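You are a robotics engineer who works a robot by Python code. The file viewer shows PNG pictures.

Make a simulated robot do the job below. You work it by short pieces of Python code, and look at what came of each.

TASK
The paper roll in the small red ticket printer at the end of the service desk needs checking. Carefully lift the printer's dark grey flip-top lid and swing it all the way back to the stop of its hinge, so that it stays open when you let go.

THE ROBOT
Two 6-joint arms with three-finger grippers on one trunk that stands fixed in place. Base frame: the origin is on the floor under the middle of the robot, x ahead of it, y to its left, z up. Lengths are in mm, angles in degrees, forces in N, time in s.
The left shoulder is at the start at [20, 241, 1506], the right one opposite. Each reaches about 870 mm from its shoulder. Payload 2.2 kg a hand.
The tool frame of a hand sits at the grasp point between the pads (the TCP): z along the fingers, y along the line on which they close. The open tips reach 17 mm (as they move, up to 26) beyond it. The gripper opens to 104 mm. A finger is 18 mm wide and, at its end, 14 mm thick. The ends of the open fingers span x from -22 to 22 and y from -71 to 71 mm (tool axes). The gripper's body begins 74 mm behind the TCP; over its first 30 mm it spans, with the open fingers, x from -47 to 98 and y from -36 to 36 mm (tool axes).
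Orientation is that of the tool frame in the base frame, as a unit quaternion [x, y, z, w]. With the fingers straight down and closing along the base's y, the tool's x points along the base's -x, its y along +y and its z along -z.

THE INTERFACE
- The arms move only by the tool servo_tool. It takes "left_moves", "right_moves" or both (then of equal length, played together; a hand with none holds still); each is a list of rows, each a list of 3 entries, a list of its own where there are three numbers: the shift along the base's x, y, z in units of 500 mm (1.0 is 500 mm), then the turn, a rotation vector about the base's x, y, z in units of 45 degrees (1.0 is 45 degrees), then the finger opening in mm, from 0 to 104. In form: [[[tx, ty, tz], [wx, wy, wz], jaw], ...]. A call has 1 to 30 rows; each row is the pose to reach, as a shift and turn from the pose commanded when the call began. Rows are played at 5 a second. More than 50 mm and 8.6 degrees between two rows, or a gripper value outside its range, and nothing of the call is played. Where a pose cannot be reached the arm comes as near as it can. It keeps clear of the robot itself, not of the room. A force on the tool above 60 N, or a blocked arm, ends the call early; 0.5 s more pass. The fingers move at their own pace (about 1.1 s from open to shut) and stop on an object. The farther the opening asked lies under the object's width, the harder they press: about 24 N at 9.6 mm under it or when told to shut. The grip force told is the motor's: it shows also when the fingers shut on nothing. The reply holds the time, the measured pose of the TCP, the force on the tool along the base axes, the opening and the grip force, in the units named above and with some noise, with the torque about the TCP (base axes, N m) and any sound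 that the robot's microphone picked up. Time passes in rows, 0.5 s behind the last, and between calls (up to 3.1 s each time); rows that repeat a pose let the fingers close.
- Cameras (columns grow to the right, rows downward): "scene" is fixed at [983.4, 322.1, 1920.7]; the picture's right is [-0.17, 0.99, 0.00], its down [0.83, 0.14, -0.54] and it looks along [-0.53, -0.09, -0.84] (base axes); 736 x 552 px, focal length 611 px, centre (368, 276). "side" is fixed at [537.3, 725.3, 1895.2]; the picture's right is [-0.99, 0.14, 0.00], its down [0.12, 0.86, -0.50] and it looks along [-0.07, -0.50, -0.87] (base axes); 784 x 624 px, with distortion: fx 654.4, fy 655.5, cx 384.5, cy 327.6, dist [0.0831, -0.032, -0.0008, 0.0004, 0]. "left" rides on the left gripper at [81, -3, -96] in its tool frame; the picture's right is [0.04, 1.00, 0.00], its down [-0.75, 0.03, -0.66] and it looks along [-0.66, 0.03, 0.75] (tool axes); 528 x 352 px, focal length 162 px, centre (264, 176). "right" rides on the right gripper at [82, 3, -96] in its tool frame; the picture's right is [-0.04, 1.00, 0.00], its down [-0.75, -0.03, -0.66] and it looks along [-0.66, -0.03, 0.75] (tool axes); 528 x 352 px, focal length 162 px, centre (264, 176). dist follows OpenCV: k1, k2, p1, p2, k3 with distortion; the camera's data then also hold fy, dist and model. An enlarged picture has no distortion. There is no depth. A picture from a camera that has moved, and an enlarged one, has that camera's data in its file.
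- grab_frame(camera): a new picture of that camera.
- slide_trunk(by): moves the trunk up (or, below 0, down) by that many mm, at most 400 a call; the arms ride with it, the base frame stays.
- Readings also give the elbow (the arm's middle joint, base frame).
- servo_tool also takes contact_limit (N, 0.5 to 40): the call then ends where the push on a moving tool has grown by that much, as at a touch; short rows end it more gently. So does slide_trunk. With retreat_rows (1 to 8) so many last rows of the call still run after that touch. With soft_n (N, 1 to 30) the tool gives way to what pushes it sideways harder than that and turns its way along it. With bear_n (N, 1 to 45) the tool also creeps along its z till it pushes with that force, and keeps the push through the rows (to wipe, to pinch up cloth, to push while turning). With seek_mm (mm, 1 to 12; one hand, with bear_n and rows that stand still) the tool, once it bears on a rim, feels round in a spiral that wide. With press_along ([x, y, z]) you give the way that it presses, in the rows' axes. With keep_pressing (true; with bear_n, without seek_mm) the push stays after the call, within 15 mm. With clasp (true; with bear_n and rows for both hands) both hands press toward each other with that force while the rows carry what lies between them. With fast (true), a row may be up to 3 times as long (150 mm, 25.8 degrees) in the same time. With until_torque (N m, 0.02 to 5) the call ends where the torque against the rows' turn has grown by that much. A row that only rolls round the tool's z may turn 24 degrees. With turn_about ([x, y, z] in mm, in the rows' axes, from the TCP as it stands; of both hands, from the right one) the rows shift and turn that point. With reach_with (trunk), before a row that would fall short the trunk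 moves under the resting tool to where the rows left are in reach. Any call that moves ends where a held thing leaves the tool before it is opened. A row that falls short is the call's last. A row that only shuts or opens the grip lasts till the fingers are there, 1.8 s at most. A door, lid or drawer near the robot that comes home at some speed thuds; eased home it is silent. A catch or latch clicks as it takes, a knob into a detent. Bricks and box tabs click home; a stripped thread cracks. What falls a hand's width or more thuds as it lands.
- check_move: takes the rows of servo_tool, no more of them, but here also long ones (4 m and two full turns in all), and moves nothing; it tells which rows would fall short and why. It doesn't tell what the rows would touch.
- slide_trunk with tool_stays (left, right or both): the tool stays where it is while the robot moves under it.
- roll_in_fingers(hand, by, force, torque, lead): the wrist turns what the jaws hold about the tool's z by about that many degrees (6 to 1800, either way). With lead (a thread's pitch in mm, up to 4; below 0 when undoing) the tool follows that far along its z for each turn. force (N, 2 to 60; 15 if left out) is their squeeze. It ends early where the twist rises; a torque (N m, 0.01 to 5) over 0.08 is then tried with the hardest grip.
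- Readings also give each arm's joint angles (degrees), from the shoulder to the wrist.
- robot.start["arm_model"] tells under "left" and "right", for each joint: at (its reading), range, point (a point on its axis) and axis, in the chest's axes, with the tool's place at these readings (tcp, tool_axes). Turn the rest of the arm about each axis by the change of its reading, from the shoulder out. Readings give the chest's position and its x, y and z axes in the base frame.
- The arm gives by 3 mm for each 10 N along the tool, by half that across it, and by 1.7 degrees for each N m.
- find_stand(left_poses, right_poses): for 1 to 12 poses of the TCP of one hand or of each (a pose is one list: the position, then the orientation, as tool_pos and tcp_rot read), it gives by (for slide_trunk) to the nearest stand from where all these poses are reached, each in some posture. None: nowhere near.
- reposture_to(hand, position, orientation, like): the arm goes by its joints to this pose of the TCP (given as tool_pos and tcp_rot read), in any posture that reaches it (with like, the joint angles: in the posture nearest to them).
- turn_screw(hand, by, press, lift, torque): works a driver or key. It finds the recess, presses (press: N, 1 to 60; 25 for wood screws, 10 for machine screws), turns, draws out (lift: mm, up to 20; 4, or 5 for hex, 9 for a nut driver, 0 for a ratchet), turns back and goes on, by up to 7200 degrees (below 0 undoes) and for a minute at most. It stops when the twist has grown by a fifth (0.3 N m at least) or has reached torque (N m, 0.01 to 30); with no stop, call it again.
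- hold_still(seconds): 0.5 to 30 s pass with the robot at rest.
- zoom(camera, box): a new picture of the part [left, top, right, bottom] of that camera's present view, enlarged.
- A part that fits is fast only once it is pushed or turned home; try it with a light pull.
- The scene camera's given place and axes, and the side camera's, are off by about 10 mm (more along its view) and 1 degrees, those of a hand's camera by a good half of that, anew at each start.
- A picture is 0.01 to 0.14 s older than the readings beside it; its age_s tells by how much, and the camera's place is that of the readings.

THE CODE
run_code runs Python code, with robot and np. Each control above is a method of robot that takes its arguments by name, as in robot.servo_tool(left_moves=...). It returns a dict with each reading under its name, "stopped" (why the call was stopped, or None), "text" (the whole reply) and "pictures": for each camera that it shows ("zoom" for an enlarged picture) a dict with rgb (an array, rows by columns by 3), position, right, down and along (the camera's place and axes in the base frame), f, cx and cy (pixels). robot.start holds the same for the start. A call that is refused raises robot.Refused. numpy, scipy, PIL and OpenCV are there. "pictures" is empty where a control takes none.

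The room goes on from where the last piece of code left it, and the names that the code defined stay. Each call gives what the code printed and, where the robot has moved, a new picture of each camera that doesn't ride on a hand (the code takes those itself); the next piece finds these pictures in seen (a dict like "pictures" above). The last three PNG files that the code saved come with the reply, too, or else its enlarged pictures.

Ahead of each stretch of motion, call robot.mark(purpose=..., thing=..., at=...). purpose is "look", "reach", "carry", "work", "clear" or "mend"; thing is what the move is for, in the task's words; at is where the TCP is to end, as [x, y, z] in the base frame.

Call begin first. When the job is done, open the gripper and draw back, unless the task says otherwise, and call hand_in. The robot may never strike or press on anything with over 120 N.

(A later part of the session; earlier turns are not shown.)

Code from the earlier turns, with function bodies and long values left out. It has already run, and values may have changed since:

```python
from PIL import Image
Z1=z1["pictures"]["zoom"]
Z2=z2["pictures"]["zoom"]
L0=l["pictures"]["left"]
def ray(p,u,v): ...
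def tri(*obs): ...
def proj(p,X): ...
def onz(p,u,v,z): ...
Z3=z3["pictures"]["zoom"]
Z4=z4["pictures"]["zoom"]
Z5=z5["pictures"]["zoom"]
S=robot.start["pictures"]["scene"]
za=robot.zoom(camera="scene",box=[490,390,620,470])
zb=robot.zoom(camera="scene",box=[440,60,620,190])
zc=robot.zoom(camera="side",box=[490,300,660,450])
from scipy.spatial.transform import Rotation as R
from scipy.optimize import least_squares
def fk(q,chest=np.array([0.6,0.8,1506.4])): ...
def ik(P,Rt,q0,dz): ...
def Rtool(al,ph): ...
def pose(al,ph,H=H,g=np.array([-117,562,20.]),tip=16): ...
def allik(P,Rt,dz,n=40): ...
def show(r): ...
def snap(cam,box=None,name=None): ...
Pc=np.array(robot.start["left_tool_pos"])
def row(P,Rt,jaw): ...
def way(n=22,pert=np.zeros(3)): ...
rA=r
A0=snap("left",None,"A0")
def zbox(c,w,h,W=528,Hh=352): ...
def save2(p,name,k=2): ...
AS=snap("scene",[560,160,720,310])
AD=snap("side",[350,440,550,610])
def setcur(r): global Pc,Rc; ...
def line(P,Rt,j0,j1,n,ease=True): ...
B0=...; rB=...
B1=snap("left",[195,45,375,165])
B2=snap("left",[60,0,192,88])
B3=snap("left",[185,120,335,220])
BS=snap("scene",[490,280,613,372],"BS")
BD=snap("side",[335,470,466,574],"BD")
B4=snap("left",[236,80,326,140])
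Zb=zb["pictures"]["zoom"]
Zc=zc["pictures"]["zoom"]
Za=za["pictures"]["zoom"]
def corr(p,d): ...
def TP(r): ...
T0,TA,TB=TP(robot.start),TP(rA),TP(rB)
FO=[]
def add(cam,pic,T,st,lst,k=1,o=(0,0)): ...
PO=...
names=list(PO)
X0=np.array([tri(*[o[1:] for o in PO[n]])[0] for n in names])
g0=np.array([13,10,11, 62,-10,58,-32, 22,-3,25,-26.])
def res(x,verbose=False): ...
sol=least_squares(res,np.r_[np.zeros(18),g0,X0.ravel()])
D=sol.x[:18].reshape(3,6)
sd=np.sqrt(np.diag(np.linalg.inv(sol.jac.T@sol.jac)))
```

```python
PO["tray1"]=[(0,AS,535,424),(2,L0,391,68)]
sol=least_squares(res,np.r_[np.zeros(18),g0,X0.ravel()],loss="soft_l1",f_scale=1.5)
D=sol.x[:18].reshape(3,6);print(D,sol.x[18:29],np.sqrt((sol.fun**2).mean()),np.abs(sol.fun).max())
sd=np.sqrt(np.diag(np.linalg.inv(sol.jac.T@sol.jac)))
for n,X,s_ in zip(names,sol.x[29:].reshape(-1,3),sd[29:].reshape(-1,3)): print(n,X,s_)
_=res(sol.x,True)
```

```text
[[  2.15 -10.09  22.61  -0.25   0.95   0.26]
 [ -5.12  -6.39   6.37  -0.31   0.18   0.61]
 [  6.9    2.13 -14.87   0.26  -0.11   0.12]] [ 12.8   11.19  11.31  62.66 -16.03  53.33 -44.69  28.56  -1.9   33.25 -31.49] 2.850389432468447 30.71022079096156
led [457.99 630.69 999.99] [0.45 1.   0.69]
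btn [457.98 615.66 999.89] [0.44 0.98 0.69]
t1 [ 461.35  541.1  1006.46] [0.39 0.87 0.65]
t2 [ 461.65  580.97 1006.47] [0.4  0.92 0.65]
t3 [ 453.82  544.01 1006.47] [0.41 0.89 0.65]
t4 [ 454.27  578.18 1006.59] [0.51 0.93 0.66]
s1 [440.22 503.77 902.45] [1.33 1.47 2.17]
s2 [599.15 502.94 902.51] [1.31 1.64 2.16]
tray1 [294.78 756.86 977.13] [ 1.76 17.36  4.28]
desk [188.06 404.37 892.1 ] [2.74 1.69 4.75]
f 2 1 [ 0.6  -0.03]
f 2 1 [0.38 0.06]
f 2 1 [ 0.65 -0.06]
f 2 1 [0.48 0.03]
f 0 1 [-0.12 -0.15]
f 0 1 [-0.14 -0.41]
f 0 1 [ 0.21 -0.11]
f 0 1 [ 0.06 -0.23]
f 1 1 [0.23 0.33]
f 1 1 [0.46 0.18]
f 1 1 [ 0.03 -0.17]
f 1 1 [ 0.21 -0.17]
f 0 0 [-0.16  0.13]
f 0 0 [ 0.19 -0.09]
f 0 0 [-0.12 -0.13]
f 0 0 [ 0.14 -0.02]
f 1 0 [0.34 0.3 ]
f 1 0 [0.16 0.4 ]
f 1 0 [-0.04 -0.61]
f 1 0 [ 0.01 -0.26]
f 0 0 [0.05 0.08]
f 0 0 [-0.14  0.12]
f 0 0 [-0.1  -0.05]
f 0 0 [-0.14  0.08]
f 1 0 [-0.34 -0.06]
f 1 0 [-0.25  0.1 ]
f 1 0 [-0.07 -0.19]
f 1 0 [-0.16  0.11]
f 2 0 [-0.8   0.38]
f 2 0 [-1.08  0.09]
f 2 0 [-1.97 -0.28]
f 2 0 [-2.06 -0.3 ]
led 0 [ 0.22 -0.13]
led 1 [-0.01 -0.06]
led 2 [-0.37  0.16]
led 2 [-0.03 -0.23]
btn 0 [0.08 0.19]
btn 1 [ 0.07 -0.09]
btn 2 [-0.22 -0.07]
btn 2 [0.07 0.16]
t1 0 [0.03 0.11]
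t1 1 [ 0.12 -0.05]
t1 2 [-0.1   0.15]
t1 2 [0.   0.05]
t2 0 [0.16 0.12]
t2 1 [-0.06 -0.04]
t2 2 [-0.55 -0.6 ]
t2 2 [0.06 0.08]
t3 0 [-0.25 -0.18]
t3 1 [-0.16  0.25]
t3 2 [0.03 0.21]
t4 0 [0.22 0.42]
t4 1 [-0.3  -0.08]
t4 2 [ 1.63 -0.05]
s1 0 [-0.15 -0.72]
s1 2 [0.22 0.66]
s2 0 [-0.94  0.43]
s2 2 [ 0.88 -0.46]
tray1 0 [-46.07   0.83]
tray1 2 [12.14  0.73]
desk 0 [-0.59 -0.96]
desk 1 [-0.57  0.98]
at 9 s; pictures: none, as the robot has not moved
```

```python
del PO["tray1"];PO["t4"]=PO["t4"][:2];names=list(PO)
X0=np.array([tri(*[o[1:] for o in PO[n]])[0] for n in names])
sol=least_squares(res,np.r_[np.zeros(18),g0,X0.ravel()],loss="soft_l1",f_scale=1.5)
D=sol.x[:18].reshape(3,6);print(D,sol.x[18:29],np.sqrt((sol.fun**2).mean()),np.abs(sol.fun).max())
sd=np.sqrt(np.diag(np.linalg.inv(sol.jac.T@sol.jac)))
for n,X,s_ in zip(names,sol.x[29:].reshape(-1,3),sd[29:].reshape(-1,3)): print(n,X,s_)
_=res(sol.x,True)
for p,T in ((L0,T0),(A0,TA),(B1,TB)):
    print(T[1].T@(p["position"]-T[0]),(T[1].T@p["along"]).round(3).tolist())
```

```text
[[ -0.69  -7.48  22.3   -0.11   1.12   0.23]
 [ -5.64  -6.23   5.31  -0.31   0.22   0.62]
 [  6.61   1.81 -14.27   0.21   0.     0.01]] [ 12.93  10.81  10.92  62.85 -15.32  53.49 -44.03  28.59  -1.26  33.29 -30.87] 1.057025005455932 6.375890054192312
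led [457.96 631.31 999.95] [0.44 0.98 0.68]
btn [457.96 616.27 999.85] [0.43 0.96 0.68]
t1 [ 461.37  541.62 1006.36] [0.39 0.85 0.65]
t2 [ 461.65  581.54 1006.39] [0.4  0.9  0.65]
t3 [ 453.81  544.58 1006.32] [0.42 0.87 0.66]
t4 [ 453.78  578.73 1006.31] [0.47 0.91 0.71]
s1 [440.31 504.22 902.95] [1.31 1.46 2.13]
s2 [599.23 503.51 903.  ] [1.3  1.58 2.13]
desk [187.96 405.28 893.27] [2.72 1.67 4.7 ]
f 2 1 [ 0.62 -0.04]
f 2 1 [0.4  0.07]
f 2 1 [ 0.74 -0.03]
f 2 1 [0.58 0.09]
f 0 1 [-0.1 -0.1]
f 0 1 [-0.18 -0.35]
f 0 1 [ 0.26 -0.1 ]
f 0 1 [ 0.03 -0.19]
f 1 1 [0.2  0.37]
f 1 1 [0.44 0.19]
f 1 1 [-0.02 -0.12]
f 1 1 [ 0.17 -0.15]
f 0 0 [-0.12  0.09]
f 0 0 [ 0.17 -0.11]
f 0 0 [-0.1  -0.03]
f 0 0 [0.1  0.12]
f 1 0 [0.27 0.36]
f 1 0 [0.09 0.44]
f 1 0 [ 0.06 -0.58]
f 1 0 [ 0.1  -0.25]
f 0 0 [0.04 0.07]
f 0 0 [-0.23  0.13]
f 0 0 [-0.01 -0.15]
f 0 0 [-0.08 -0.  ]
f 1 0 [-0.37 -0.09]
f 1 0 [-0.28  0.05]
f 1 0 [-0.07 -0.21]
f 1 0 [-0.15  0.06]
f 2 0 [-0.94  0.25]
f 2 0 [-1.18  0.03]
f 2 0 [-1.83 -0.21]
f 2 0 [-1.91 -0.23]
led 0 [ 0.16 -0.12]
led 1 [-0.03 -0.07]
led 2 [-0.05  0.25]
led 2 [-0.01 -0.24]
btn 0 [0.03 0.21]
btn 1 [ 0.04 -0.1 ]
btn 2 [ 0.09 -0.  ]
btn 2 [0.12 0.16]
t1 0 [0.03 0.17]
t1 1 [ 0.01 -0.05]
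t1 2 [0.08 0.04]
t1 2 [0.14 0.03]
t2 0 [0.14 0.15]
t2 1 [-0.13 -0.05]
t2 2 [-0.31 -0.61]
t2 2 [0.14 0.06]
t3 0 [-0.24 -0.09]
t3 1 [-0.24  0.31]
t3 2 [0.18 0.17]
t4 0 [0.11 0.13]
t4 1 [ 0.09 -0.14]
s1 0 [-0.31 -0.63]
s1 2 [0.38 0.59]
s2 0 [-0.71  0.37]
s2 2 [ 0.66 -0.39]
desk 0 [-0.58 -0.94]
desk 1 [-0.56  0.95]
[ 80.7  -2.3 -98.1] [-0.655, 0.027, 0.755]
[ 80.97  -2.46 -95.34] [-0.657, 0.029, 0.754]
[ 80.16  -4.08 -94.69] [-0.656, 0.024, 0.754]
at 9 s; pictures: none, as the robot has not moved
```

```python
Ccam=R.from_matrix([T[1].T@np.array([p["right"],p["down"],p["along"]]).T for p,T in ((L0,T0),(A0,TA),(B1,TB))]).mean().as_matrix()
def fixcam(p,T):
    p["position"]=T[0]+T[1]@np.array([81,-3,-96.]);p["right"],p["down"],p["along"]=(T[1]@Ccam).T
    return p
print([ (TB[1].T@(p["position"]-TB[0])) for p in (B0,B1,B2,B3,B4)])
for p in (L0,Z5): fixcam(p,T0)
for p in (B0,B1,B2,B3,B4): fixcam(p,TB)
sol=least_squares(res,np.r_[np.zeros(18),g0,X0.ravel()],loss="soft_l1",f_scale=1.5)
D=sol.x[:18].reshape(3,6);print(D,sol.x[18:29],np.sqrt((sol.fun**2).mean()),np.abs(sol.fun).max())
sd=np.sqrt(np.diag(np.linalg.inv(sol.jac.T@sol.jac)))
for n,X,s_ in zip(names,sol.x[29:].reshape(-1,3),sd[29:].reshape(-1,3)): print(n,X,s_)
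cs=lambda p:corr(p,D[0]);cd=lambda p:corr(p,D[1]);ch=lambda p:corr(p,D[2])
def ony(p,u,v,y):
    o,d=ray(p,u,v);return (o+d*(y-o[1])/d[1]).round(1)
def ontoolx(p,u,v,T,x):
    o,d=ray(p,u,v);o=T[1].T@(o-T[0]);d=T[1].T@d;return (o+d*(x-o[0])/d[0]).round(1)
print("rib top near mid",tri((ch(B4),217/2,428/2),(cd(Z4),247,203)),"far",tri((ch(B4),232/2,524/2),(cd(Z4),285,482)))
print("rib top scene",tri((cs(Z3),236,262),(cd(Z4),271,197)),tri((cs(Z3),460,291),(cd(Z4),311,484)))
print("lid corners",tri((cs(Z1),258,168),(cd(Z2),440,226)),tri((cs(Z1),252,358),(cd(Z2),138,268)),tri((cs(Z1),493,200),(cd(Z2),497,600)))
print("tips side",[ontoolx(cd(BD),u,v,TB,x) for u,v,x in ((328,488,-7),(362,474,-9),(297,462,-7),(520,481,-20),(487,477,-22),(548,455,-20),(587,330,-22))])
print("tips hand",[ontoolx(ch(B3),u/2,v/2,TB,x) for u,v,x in ((612,108,22),(660,102,21),(712,118,21),(838,235,23),(427,192,9),(330,192,8))])
```

```text
[array([ 80.16,  -4.08, -94.69]), array([ 80.16,  -4.08, -94.69]), array([ 80.16,  -4.08, -94.69]), array([ 80.16,  -4.08, -94.69]), array([ 80.16,  -4.08, -94.69])]
[[  4.05  -0.33  20.54   0.31   0.76   0.1 ]
 [ -6.12   0.35   2.96   0.26   0.22   0.47]
 [  5.53   2.9  -13.93   0.27   0.12  -0.12]] [ 12.93  10.4   10.4   62.97 -14.25  53.61 -42.73  28.64  -2.43  33.39 -31.98] 0.49884550965066904 2.785464050439024
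led [ 457.19  629.26 1000.68] [0.4  0.93 0.61]
btn [ 457.23  614.25 1000.6 ] [0.39 0.9  0.6 ]
t1 [ 460.88  539.76 1007.23] [0.34 0.81 0.55]
t2 [ 461.04  579.62 1007.23] [0.35 0.85 0.56]
t3 [ 453.32  542.67 1007.19] [0.36 0.84 0.57]
t4 [ 453.27  576.8  1007.19] [0.43 0.86 0.63]
s1 [439.73 502.18 904.23] [1.25 1.41 2.05]
s2 [598.32 502.08 904.26] [1.27 1.5  2.04]
desk [187.6  401.65 896.36] [2.68 1.66 4.59]
rib top near mid (array([ 497.9,  551.6, 1022. ]), [0.2, 0.2]) far (array([ 498.4,  607.1, 1021.9]), [0.3, 0.3])
rib top scene (array([ 492.7,  550.8, 1018.6]), [0.5, 0.5]) (array([ 493.5,  608.2, 1021.3]), [0.1, 0.1])
lid corners (array([493.3, 511. , 994.6]), [0.2, 0.2]) (array([612.5, 510.1, 995.7]), [0.3, 0.3]) (array([494. , 647.1, 999. ]), [0.4, 0.4])
tips side [array([ -7. , -19.1,  27. ]), array([ -9. , -12. ,  24.6]), array([ -7. , -24.7,  20.8]), array([-20. ,  18.9,  27. ]), array([-22. ,  12.2,  24.5]), array([-20. ,  25.2,  22.7]), array([-22. ,  36. ,  -1.8])]
tips hand [array([22. , 12.2, 24. ]), array([21. , 18.7, 28.2]), array([21. , 25.1, 24.4]), array([23. , 35.2, -5.2]), array([  9. , -11.4,  23.8]), array([  8. , -24.4,  24.5])]
at 9 s; pictures: none, as the robot has not moved
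```

```python
def onx(p,u,v,x):
    o,d=ray(p,u,v);return (o+d*(x-o[0])/d[0]).round(1)
print("ticket corners",[onz(cd(Z4),u,v,1006) for u,v in ((351,121),(487,101),(527,339),(389,358))])
print("rib base",ony(ch(B4),220/2,138/2,550.5),"rib sides",ony(ch(B4),146/2,280/2,552),ony(ch(B4),294/2,280/2,552))
print("lid far edge",ony(ch(B4),60/2,379/2,646))
print("lid outline side cam",[onz(cd(Z2),u,v,996) for u,v in ((137,280),(165,620),(200,259),(420,227),(447,260),(497,585))])
print("lid outline scene",[onz(cs(Za),u,v,z) for u,v,z in ((158,100,994),(667,150,997),(400,260,991))])
print("lid side",[ony(ch(B2),u/2,v/2,y) for u,v,y in ((145,364,511.5),(124,375,509.7),(118,402,509.2),(124,430,509.2),(140,462,509.8),(162,483,512),(800,400,510),(800,535,512),(80,292,506.5),(800,340,506.5))])
print("lid front",[ony(ch(B1),u/2,v/2,y) for u,v,y in ((360,63,510),(398,110,512),(360,155,512))])
print("body back",tri((cs(Za),150,232),(ch(B2),82/2,298/2)))
```

```text
ticket corners [array([ 471.8,  534.7, 1006. ]), array([ 441.8,  534.8, 1006. ]), array([ 442.6,  584.5, 1006. ]), array([ 472.2,  584. , 1006. ])]
rib base [ 498.4  550.5 1000.6] rib sides [ 504.1  552.  1010.9] [ 492.3  552.  1010.4]
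lid far edge [521.4 646.  999.9]
lid outline side cam [array([613.1, 514.5, 996. ]), array([613.6, 635.7, 996. ]), array([588. , 510.1, 996. ]), array([501.1, 510.3, 996. ]), array([492.6, 524.4, 996. ]), array([492.7, 641.6, 996. ])]
lid outline scene [array([578. , 509.7, 994. ]), array([571.3, 648. , 997. ]), array([612.3, 576.6, 991. ])]
lid side [array([611.3, 511.5, 990.6]), array([611.2, 509.7, 992.3]), array([611.5, 509.2, 994.5]), array([611.3, 509.2, 996.5]), array([611.1, 509.8, 998.5]), array([611.7, 512. , 999. ]), array([558.8, 510. , 991.1]), array([ 560.6,  512. , 1000.3]), array([610.4, 506.5, 988.4]), array([556.6, 506.5, 988.7])]
lid front [array([496.5, 510. , 991.2]), array([492. , 512. , 994.8]), array([496.3, 512. , 999.8])]
body back (array([613.8, 509.9, 987. ]), [0.0, 0.0])
at 9 s; pictures: none, as the robot has not moved
```

```python
def clip(poly,a,b):  # keep a.p<=b
    out=[]
    for i in range(len(poly)):
        p,q=poly[i],poly[(i+1)%len(poly)];fp,fq=a@p-b,a@q-b
        if fp<=0: out.append(p)
        if fp*fq<0: out.append(p+(q-p)*fp/(fp-fq))
    return out
def padpoly(T,ph,x0,x1,nlo):
    c,s=np.cos(np.radians(ph)),np.sin(np.radians(ph));ez=np.array([s,-c]);ex=np.array([-c,-s])
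    P=[T+ex*x+ez*z for x,z in ((x0,-3),(x1,-3),(x1,24.5),(x0,24.5))]
    for a,b in (([0,1],22),([0,-1],-nlo),([-1,0],0),([1,0],60)):
        P=clip(P,np.array(a,float),b)
        if not P: return []
    return P
from scipy.optimize import brentq
def area(P):
    P=np.array(P);return abs(np.dot(P[:,0],np.roll(P[:,1],1))-np.dot(P[:,1],np.roll(P[:,0],1)))/2
def sim(ph0,ya,ph1=96,piv=(4,20),slide=0,load=.07,clear=1.5,shrink=1):
    c,s=np.cos(np.radians(ph0)),np.sin(np.radians(ph0))
    T=np.array([ya-24.5*s+9*c,clear+26.5*c+22*s]);mn=1e9
    phs=np.linspace(ph0,ph1,60);d0=22-min(p[1] for p in padpoly(T,ph0,-9,9,0))
    for ph,ph2 in zip(phs[:-1],phs[1:]):
        c,s=np.cos(np.radians(ph)),np.sin(np.radians(ph));G=T+np.array([-c,-s])*piv[0]+np.array([s,-c])*piv[1]
        if ph==ph0: G0=G
        th=padpoly(T,ph,-9,9,0);fr=[p for p in (padpoly(T,ph,4,22,-9),padpoly(T,ph,-22,-4,-9)) if p]
        if not th or not fr: return "lost at %d"%ph
        pts=[];w=[]
        for P,wt in [(th,.5)]+[(p,.5/len(fr)) for p in fr]:
            P=np.array(P);P=P.mean(0)+(P-P.mean(0))*shrink;pts+=list(P);w+=[wt/len(P)]*len(P)
        pts=np.array(pts)-G;w=np.array(w);dp=np.radians(ph2-ph);vy=slide/np.radians(ph1-ph0)
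        def F(vn):
            V=np.c_[vy-pts[:,1],vn+pts[:,0]];return (w*V[:,1]/np.sqrt((V**2).sum(1)+.01)).sum()-load
        vn=brentq(F,-200,200);G=G+np.array([vy,vn])*dp
        c,s=np.cos(np.radians(ph2)),np.sin(np.radians(ph2));T=G-np.array([-c,-s])*piv[0]-np.array([s,-c])*piv[1]
    th=np.array(padpoly(T,ph1,-9,9,0))
    if not len(th): return "lost"
    return "d0 %.1f d %.1f ylen %.1f area %d rise %.1f"%(d0,22-th[:,1].min(),np.ptp(th[:,0]),area(th),G[1]-G0[1])
for ph0 in (10,25,38,45,55):
    for ya in (2,5,8,12,20):
        print(ph0,ya,sim(ph0,ya),"|",sim(ph0,ya,shrink=.6),"|",sim(ph0,ya,slide=5))
```

```text
10 2 d0 16.3 d 16.3 ylen 11.1 area 163 rise 0.3 | d0 16.3 d 16.0 ylen 11.1 area 160 rise 0.6 | d0 16.3 d 15.5 ylen 16.1 area 225 rise 1.7
10 5 d0 16.3 d 15.7 ylen 14.1 area 200 rise 1.3 | d0 16.3 d 15.3 ylen 14.1 area 196 rise 1.6 | d0 16.3 d 15.0 ylen 19.1 area 258 rise 2.5
10 8 d0 16.3 d 15.2 ylen 17.1 area 234 rise 2.1 | d0 16.3 d 14.8 ylen 17.1 area 229 rise 2.5 | d0 16.3 d 14.6 ylen 22.1 area 290 rise 3.2
10 12 d0 16.3 d 14.7 ylen 21.1 area 278 rise 3.0 | d0 16.3 d 14.3 ylen 21.1 area 271 rise 3.4 | d0 16.3 d 14.3 ylen 26.1 area 330 rise 3.9
10 20 d0 16.3 d 13.7 ylen 28.8 area 339 rise 4.6 | d0 16.3 d 13.2 ylen 28.7 area 324 rise 5.2 | d0 16.3 d 13.9 ylen 28.8 area 344 rise 4.5
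25 2 d0 13.2 d 13.3 ylen 9.6 area 115 rise -0.8 | d0 13.2 d 13.0 ylen 9.6 area 112 rise -0.5 | d0 13.2 d 13.4 ylen 14.6 area 177 rise -0.3
25 5 d0 13.2 d 12.3 ylen 12.6 area 140 rise 0.5 | d0 13.2 d 11.6 ylen 12.6 area 132 rise 1.3 | d0 13.2 d 12.3 ylen 17.6 area 193 rise 1.1
25 8 d0 13.2 d 11.7 ylen 15.6 area 164 rise 1.5 | d0 13.2 d 10.5 ylen 15.6 area 147 rise 2.6 | d0 13.2 d 12.0 ylen 20.6 area 219 rise 1.7
25 12 d0 13.2 d 11.0 ylen 19.6 area 190 rise 2.6 | d0 13.2 d 9.5 ylen 19.6 area 162 rise 4.1 | d0 13.2 d 12.2 ylen 24.6 area 262 rise 1.9
25 20 d0 13.2 d 5.6 ylen 27.6 area 116 rise 8.7 | d0 13.2 d 6.4 ylen 27.6 area 136 rise 8.0 | d0 13.2 d 10.2 ylen 28.4 area 242 rise 4.2
38 2 d0 10.9 d 9.6 ylen 8.2 area 71 rise 0.0 | d0 10.9 d 9.7 ylen 8.2 area 71 rise -0.1 | d0 10.9 d 8.7 ylen 13.2 area 103 rise 1.5
38 5 d0 10.9 d 7.4 ylen 11.2 area 74 rise 2.5 | d0 10.9 d 7.7 ylen 11.2 area 77 rise 2.3 | d0 10.9 d 5.9 ylen 16.2 area 81 rise 4.6
38 8 d0 10.9 d 5.4 ylen 14.2 area 64 rise 4.9 | d0 10.9 d 6.1 ylen 14.2 area 74 rise 4.2 | d0 10.9 d 5.1 ylen 19.2 area 78 rise 5.7
38 12 d0 10.9 d 5.8 ylen 18.2 area 86 rise 4.9 | d0 10.9 d 5.7 ylen 18.2 area 85 rise 5.0 | d0 10.9 d 5.3 ylen 23.2 area 93 rise 6.0
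38 20 d0 10.9 d 5.2 ylen 26.2 area 100 rise 6.3 | d0 10.9 d 5.0 ylen 26.2 area 94 rise 6.5 | d0 10.9 d 3.9 ylen 27.8 area 67 rise 7.8
45 2 d0 9.9 d 8.2 ylen 7.4 area 54 rise 0.3 | d0 9.9 d 8.5 ylen 7.4 area 56 rise -0.1 | d0 9.9 d 7.5 ylen 12.4 area 82 rise 1.5
45 5 d0 9.9 d 6.1 ylen 10.4 area 56 rise 2.7 | d0 9.9 d 6.7 ylen 10.4 area 62 rise 2.0 | d0 9.9 d 5.7 ylen 15.4 area 74 rise 3.6
45 8 d0 9.9 d 5.8 ylen 13.4 area 67 rise 3.3 | d0 9.9 d 5.6 ylen 13.4 area 64 rise 3.5 | d0 9.9 d 4.9 ylen 18.4 area 71 rise 4.7
45 12 d0 9.9 d 4.4 ylen 17.4 area 60 rise 5.1 | d0 9.9 d 4.9 ylen 17.4 area 68 rise 4.6 | d0 9.9 d 4.1 ylen 22.4 area 65 rise 5.9
45 20 d0 9.9 d 4.0 ylen 25.4 area 67 rise 6.4 | d0 9.9 d 4.1 ylen 25.4 area 71 rise 6.2 | d0 9.9 d 3.2 ylen 27.7 area 47 rise 7.4
55 2 d0 8.7 d 7.3 ylen 6.2 area 40 rise -0.1 | d0 8.7 d 7.6 ylen 6.2 area 42 rise -0.5 | d0 8.7 d 7.0 ylen 11.2 area 69 rise 0.7
55 5 d0 8.7 d 5.8 ylen 9.2 area 47 rise 1.7 | d0 8.7 d 6.4 ylen 9.2 area 52 rise 1.1 | d0 8.7 d 5.7 ylen 14.2 area 69 rise 2.3
55 8 d0 8.7 d 5.6 ylen 12.2 area 59 rise 2.2 | d0 8.7 d 5.5 ylen 12.2 area 58 rise 2.3 | d0 8.7 d 5.1 ylen 17.2 area 71 rise 3.2
55 12 d0 8.7 d 3.7 ylen 16.2 area 45 rise 4.6 | d0 8.7 d 4.5 ylen 16.2 area 58 rise 3.7 | d0 8.7 d 3.8 ylen 21.2 area 57 rise 4.9
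55 20 d0 8.7 d 3.5 ylen 24.2 area 53 rise 5.6 | d0 8.7 d 3.9 ylen 24.2 area 63 rise 5.2 | d0 8.7 d 3.2 ylen 27.7 area 48 rise 6.2
at 9 s; pictures: none, as the robot has not moved
```

```python
HX,HZ=611.5,993.5
def gpose(al,ph,G,piv=(2,18),Hh=None,dr=0):
    hx,hz=Hh if Hh is not None else (HX,HZ)
    Rt=Rtool(al,ph);Hv=np.array([hx,0,hz])
    g=R.from_euler('y',al,degrees=True).apply(np.array(G)-Hv+[-dr,0,0])+Hv
    return g-piv[0]*Rt[:,0]-piv[1]*Rt[:,2],Rt
def G_for(ph0,ya,piv=(2,18),clear=1.5):
    c,s=np.cos(np.radians(ph0)),np.sin(np.radians(ph0))
    T=np.array([498.2,549+ya-24.5*s+9*c,1000+clear+26.5*c+22*s]);Rt=Rtool(0,ph0)
    return T+piv[0]*Rt[:,0]+piv[1]*Rt[:,2]
for ph0 in (18,22,26,30):
    G=G_for(ph0,6);print(ph0,G,gpose(0,ph0,G)[0],sim(ph0,6,piv=(2,18),slide=4),sim(ph0,6,piv=(2,18),slide=4,clear=3.5))
    for dz in (-60,-90,-120,-150):
        q=np.array([31,28,0,85,-10,-110,72.]);o=[]
        for al,ph in [(0,ph0),(4,ph0),(8,ph0+8),(14,ph0+25),(25,75),(60,92),(80,97),(90,97),(100,97)]:
            q,e,pts=ik(*gpose(al,ph,G),q,dz);o.append((round(q[5]),round(e)))
        print("  ",dz,o)
```

```text
18 [ 498.2   559.65 1015.76] [ 498.2   555.99 1033.5 ] d0 14.6 d 13.6 ylen 21.8 area 265 rise 1.2 d0 12.6 d 13.2 ylen 21.8 area 256 rise -0.4
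   -60 [(-97, 0), (-100, 0), (-101, 0), (-99, 0), (-89, 0), (-82, 0), (-76, 4), (-73, 15), (-70, 28)]
   -90 [(-101, 0), (-104, 0), (-105, 0), (-103, 0), (-91, 0), (-82, 0), (-77, 0), (-75, 5), (-72, 18)]
   -120 [(-105, 0), (-108, 0), (-110, 0), (-106, 0), (-93, 0), (-83, 0), (-77, 0), (-76, 0), (-74, 9)]
   -150 [(-109, 0), (-112, 0), (-113, 0), (-110, 0), (-94, 0), (-83, 0), (-77, 0), (-76, 0), (-75, 0)]
22 [ 498.2   559.06 1016.87] [ 498.2   554.17 1034.31] d0 13.8 d 13.3 ylen 21.3 area 251 rise 0.4 d0 11.8 d 10.0 ylen 21.3 area 185 rise 1.6
   -60 [(-97, 0), (-100, 0), (-101, 0), (-97, 0), (-89, 0), (-82, 0), (-76, 5), (-73, 16), (-70, 28)]
   -90 [(-101, 0), (-104, 0), (-105, 0), (-101, 0), (-91, 0), (-82, 0), (-77, 0), (-75, 6), (-72, 18)]
   -120 [(-105, 0), (-108, 0), (-109, 0), (-105, 0), (-93, 0), (-83, 0), (-77, 0), (-76, 0), (-74, 9)]
   -150 [(-109, 0), (-112, 0), (-113, 0), (-108, 0), (-94, 0), (-83, 0), (-77, 0), (-76, 0), (-75, 1)]
26 [ 498.2   558.44 1017.91] [ 498.2   552.35 1034.96] d0 13.0 d 11.8 ylen 20.6 area 215 rise 0.8 d0 11.0 d 5.9 ylen 20.6 area 98 rise 4.6
   -60 [(-96, 0), (-99, 0), (-100, 0), (-96, 0), (-89, 0), (-82, 0), (-76, 5), (-73, 16), (-70, 29)]
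   -90 [(-101, 0), (-104, 0), (-104, 0), (-100, 0), (-91, 0), (-82, 0), (-77, 0), (-75, 6), (-72, 19)]
   -120 [(-105, 0), (-108, 0), (-108, 0), (-103, 0), (-93, 0), (-83, 0), (-77, 0), (-76, 0), (-74, 10)]
   -150 [(-109, 0), (-112, 0), (-112, 0), (-106, 0), (-94, 0), (-83, 0), (-77, 0), (-76, 0), (-75, 2)]
30 [ 498.2   557.81 1018.86] [ 498.2   550.54 1035.45] d0 12.3 d 7.9 ylen 20.0 area 134 rise 3.7 d0 10.3 d 5.0 ylen 20.0 area 77 rise 4.6
   -60 [(-96, 0), (-99, 0), (-99, 0), (-94, 0), (-89, 0), (-82, 0), (-76, 6), (-73, 17), (-70, 30)]
   -90 [(-100, 0), (-103, 0), (-103, 0), (-98, 0), (-91, 0), (-82, 0), (-77, 0), (-75, 7), (-72, 20)]
   -120 [(-105, 0), (-107, 0), (-107, 0), (-101, 0), (-93, 0), (-83, 0), (-77, 0), (-76, 0), (-73, 10)]
   -150 [(-109, 0), (-111, 0), (-110, 0), (-104, 0), (-95, 0), (-83, 0), (-77, 0), (-76, 0), (-75, 2)]
at 9 s; pictures: none, as the robot has not moved
```

```python
PH0=15
G=G_for(PH0,7,clear=2.0);Pg,Rg=gpose(0,PH0,G);print(G,Pg,sim(PH0,7,piv=(2,18),slide=3,clear=2))
robot.mark(purpose="reach",thing="rib of the printer's flip-top lid",at=Pg.tolist())
r=robot.slide_trunk(by=115,tool_stays="left");show(r)
setcur(r)
rows=line(Pg+[0,0,14],Rg,24,20,9)
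for w in rows: w[2]=20.0
ck=robot.check_move(left_moves=rows)["text"];print(ck)
if "every row" in ck and r["stopped"] is None:
    Pc0=Pc.copy()
    r=robot.servo_tool(left_moves=rows);show(r);rC=r;TC=TP(r)
    C1=fixcam(snap("left",[190,85,340,185]),TC);save2(C1,"C1")
    CD=snap("side",[340,500,471,604],"CD");CS=snap("scene",[500,290,623,382],"CS")
```

```text
[ 498.2   561.08 1015.39] [ 498.2   558.35 1033.29] d0 14.7 d 13.8 ylen 22.3 area 273 rise 1.5
stopped None
t 10.9
left_tool_pos [495.4, 530.0, 1067.4]
left_tcp_rot [0.616, -0.614, -0.348, -0.349]
left_force [0.1, 0.5, -0.2]
left_torque [0.02, 0.02, -0.03]
left_opening 24.2
left_finger_force 0.1
left_joint angles [26.6, 16.2, 0.0, 88.6, -45.3, -102.1, 68.5]
left_elbow [193.6, 336.9, 1071.2]
chest position [4.1, 0.2, 1356.4]
every row is in reach
stopped None
t 13.2
left_tool_pos [497.9, 558.4, 1050.5]
left_tcp_rot [0.703, -0.699, -0.094, -0.091]
left_force [-0.2, 0.3, 0.7]
left_torque [0.0, 0.0, -0.03]
left_opening 19.9
left_finger_force 0.0
left_joint angles [35.4, 36.6, 0.0, 77.7, 16.5, -111.9, 76.0]
left_elbow [206.5, 446.0, 1148.4]
chest position [4.1, 0.3, 1356.4]
at 13 s; pictures: scene, side, C1.png, CD.png, CS.png
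```

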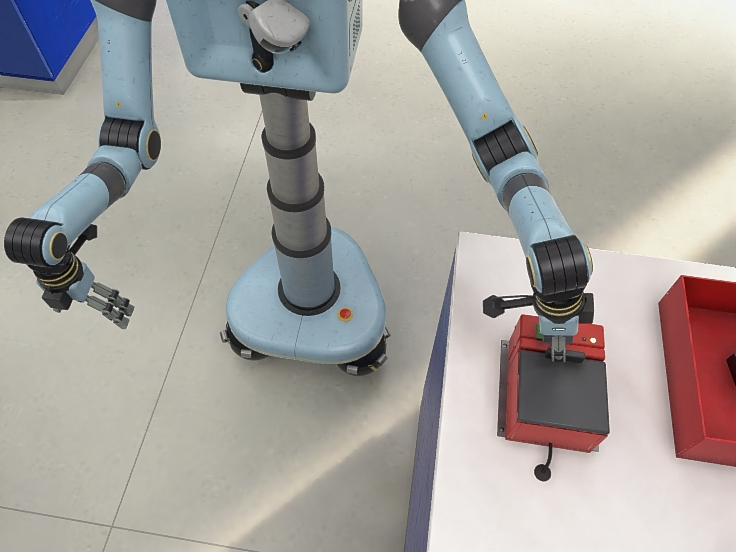

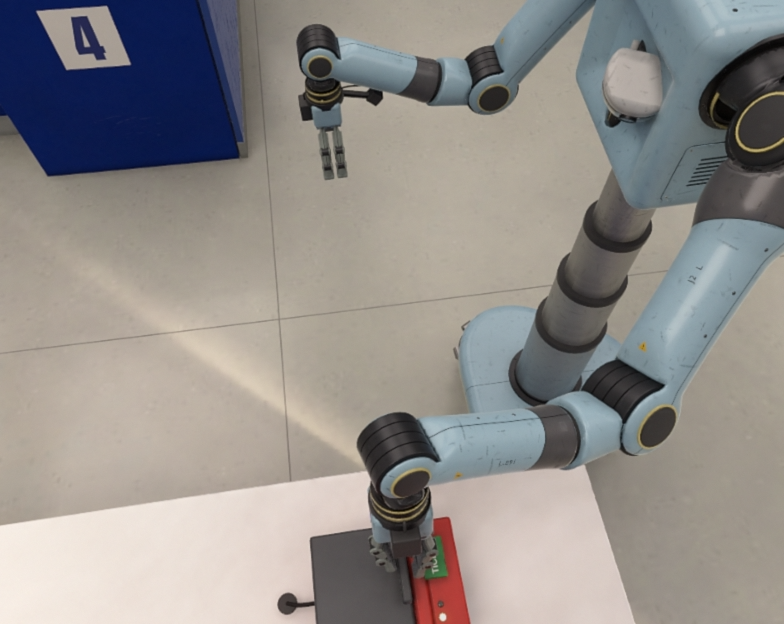

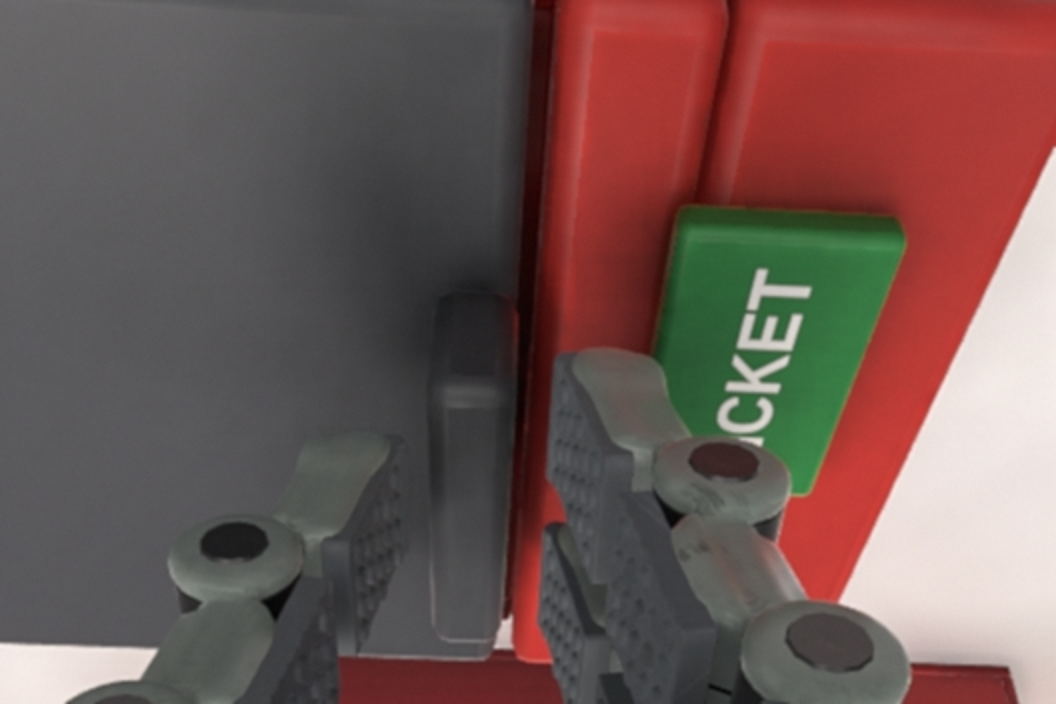

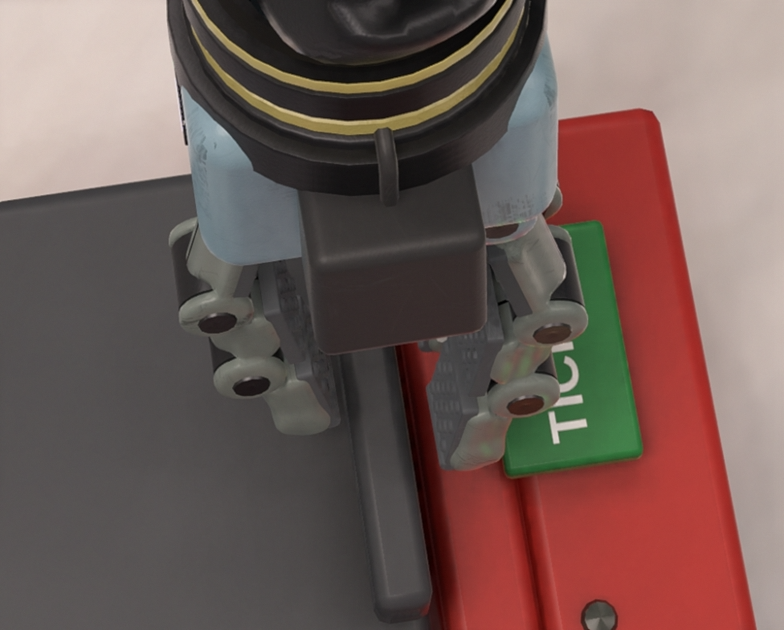

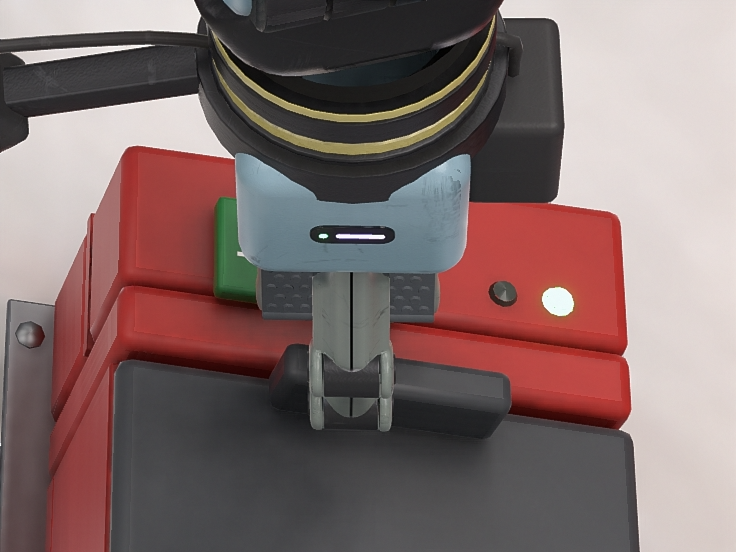

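```python
Xs=dict(zip(names,sol.x[29:].reshape(-1,3)))
print("t1",proj(ch(C1),Xs["t1"])*2,"t3",proj(ch(C1),Xs["t3"])*2,"rib top",proj(ch(C1),[498,551.6,1022])*2,proj(ch(C1),[498.4,607.1,1022])*2)
print(tri((ch(C1),757/2,269/2),(ch(B4),722/2,211/2)),tri((ch(C1),757/2,269/2),(cd(Z4),405,136)))
g=sol.x[18:29]
for X,(u,v) in (([-10.4,-26.5,-2.4],(251,385)),([-23.3,26.5,-2.4],(526,404))):
    print(proj(cd(CD),TC[0]+TC[1]@np.array(X)),(u,v))
print([ontoolx(ch(C1),u/2,v/2,TC,x) for u,v,x in ((558,355,22),(610,348,21),(660,365,21),(724,461,23.3),(234,541,10.4))])
```

```text
t1 [765.09 266.19] t3 [816.23 286.67] rib top [477.56 400.85] [469.83 638.52]
(array([ 461.3,  540.4, 1007. ]), [0.5, 0.5]) (array([ 461.4,  540. , 1007.5]), [0.5, 0.5])
[251.68 388.58] (251, 385)
[519.9  407.53] (526, 404)
[array([22. ,  9.9, 23.7]), array([21. , 16.8, 28.2]), array([21. , 22.9, 24. ]), array([23.3, 27.1, -2.2]), array([ 10.4, -27.1,  -2.3])]
at 13 s; pictures: none, as the robot has not moved
```

```python
Pc=np.array([497.9,558.4,1050.5]);Rc=Rtool(0,PH0)
Pg=np.array([499.0,558.4,1034.0])
robot.mark(purpose="reach",thing="rib of the printer's flip-top lid",at=Pg.tolist())
rows=[row(Pg+[0,0,10],Rg,20),row(Pg+[0,0,4],Rg,20),row(Pg,Rg,20),row(Pg,Rg,6)]
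r=robot.servo_tool(left_moves=rows,contact_limit=7);print(r["text"]);rD=r;TD=TP(r)
D1=fixcam(snap("left",[190,85,340,185]),TD);save2(D1,"D1")
DD=snap("side",[340,500,471,604],"DD")
```

```text
t: 16.0
left_tool_pos: [499.5, 558.9, 1033.5]
left_tcp_rot: [-0.701, 0.701, 0.094, 0.091]
left_force: [-0.6, -0.5, 0.3]
left_torque: [0.0, 0.04, 0.0]
left_opening: 13.2
left_finger_force: 14.5
left_joint angles: [34.6, 35.9, 0.0, 76.1, 15.9, -109.7, 75.4]
left_elbow: [203.4, 443.4, 1143.5]
right_tool_pos: [511.0, -242.2, 949.3]
right_tcp_rot: [0.0, 1.0, -0.002, -0.016]
right_force: [0.1, 0.2, -0.1]
right_torque: [0.0, 0.0, -0.02]
right_opening: 103.9
right_finger_force: 0.0
right_joint angles: [29.2, -0.1, 0.0, 84.1, -0.4, -114.3, -0.1]
right_elbow: [211.3, -239.4, 1070.7]
left joints allow a turn about the tool's z of: [240.0, -90.0]
trunk travel left (down, up): [-548.0, 194.0]
chest position: [4.1, 0.4, 1356.4]
chest axes: [[0.9999, 0.0, -0.0109], [0.0, 1.0, -0.0002], [0.0109, 0.0002, 0.9999]]
at 16 s; pictures: scene, side, D1.png, DD.png
```

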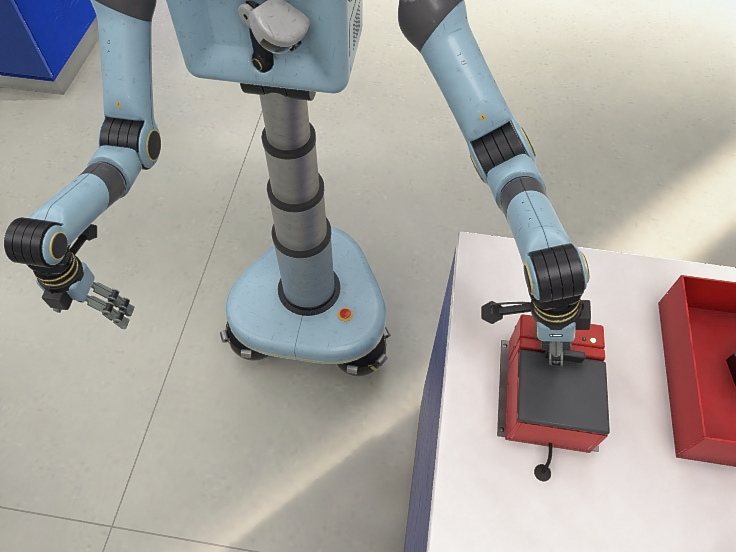

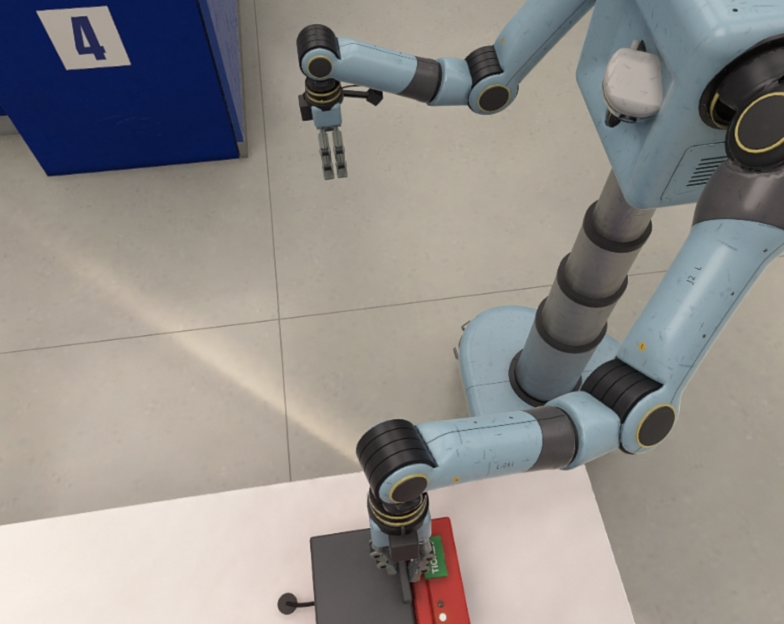

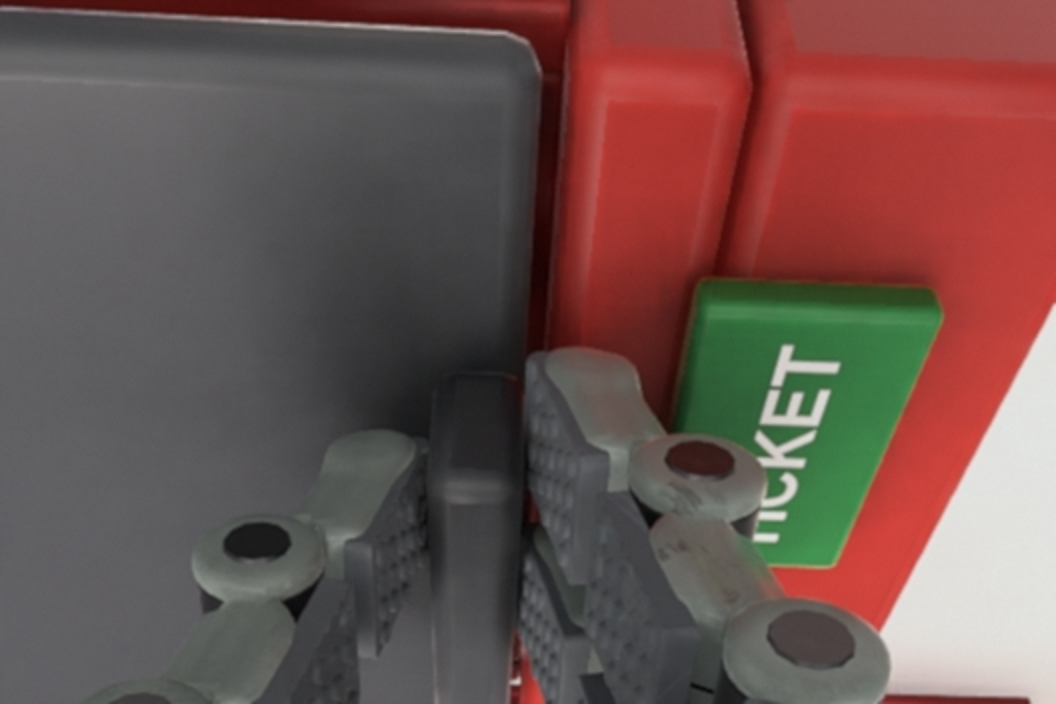

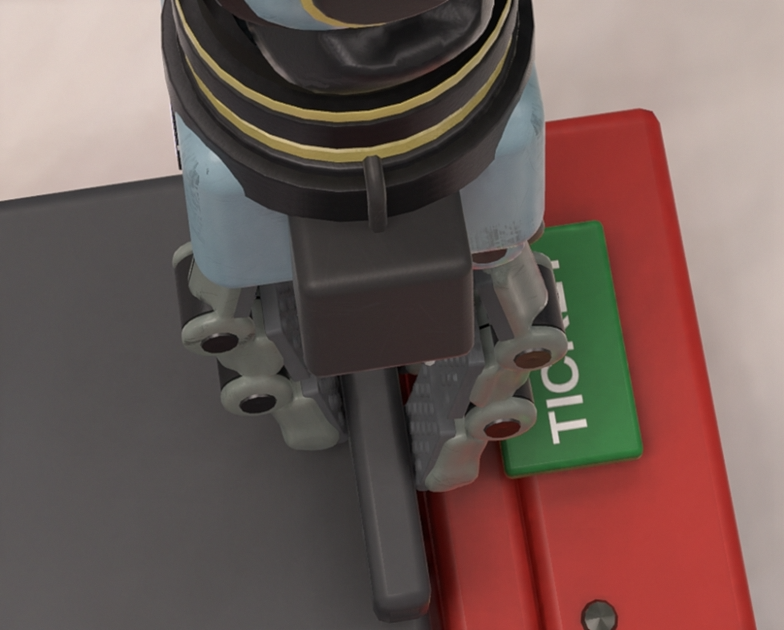

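```python
HX,HZ=612.0,993.5
Pc=Pg.copy();Rc=Rg.copy()
G=Pg+2*Rg[:,0]+18*Rg[:,2]
log=[]
def swing(seq,limit=20,jaw=6,go=True):
    global Pc,Rc
    ps=[gpose(al,ph,G+[0,dy,0],dr=dr) for al,ph,dy,dr in seq]
    rows=[row(P,Rt,jaw) for P,Rt in ps]
    ck=robot.check_move(left_moves=rows)["text"];print(ck)
    if "every row" not in ck or not go: return None
    robot.mark(purpose="work",thing="printer's flip-top lid",at=ps[-1][0].tolist())
    r=robot.servo_tool(left_moves=rows,contact_limit=limit);show(r)
    print([l_ for l_ in r["text"].split("\n") if not l_.startswith(("left","right","chest","trunk","t:"))])
    Pc,Rc=ps[-1]
    if r["stopped"]: setcur(r)
    al=np.radians(seq[-1][0]);F=np.array(r["left_force"]);rh=np.array([-np.cos(al),0,np.sin(al)]);nh=np.array([np.sin(al),0,np.cos(al)])
    print("cmd",ps[-1][0],"F radial %.1f normal %.1f y %.1f"%(F@rh,F@nh,F[1]))
    log.append((seq[-1],r));return r
seq=[(al,ph,0,0) for al,ph in [(1.5,15),(3.5,15),(5.5,19),(7.5,25),(9.5,32),(12,39),(14.5,46),(17,53),(20,60)]]
r=swing(seq)
if r:
    TE=TP(r)
    E0=fixcam(snap("left"),TE);save2(E0,"E0")
    E1=fixcam(snap("left",[190,85,340,185]),TE);save2(E1,"E1")
    ES=snap("scene",[500,300,623,392],"ES")
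```

```text
every row is in reach
stopped None
t 18.3
left_tool_pos [517.8, 547.1, 1063.6]
left_tcp_rot [-0.544, 0.665, 0.454, 0.238]
left_force [2.4, -2.7, -1.0]
left_torque [-0.17, -0.02, 0.01]
left_opening 13.2
left_finger_force 14.6
left_joint angles [36.9, 14.6, 0.0, 69.1, -51.5, -102.8, 55.5]
left_elbow [244.9, 326.6, 1105.2]
chest position [4.6, 0.2, 1356.4]
[]
cmd [ 517.21  546.54 1063.47] F radial -2.6 normal -0.1 y -2.7
at 18 s; pictures: scene, side, E0.png, E1.png, ES.png
```

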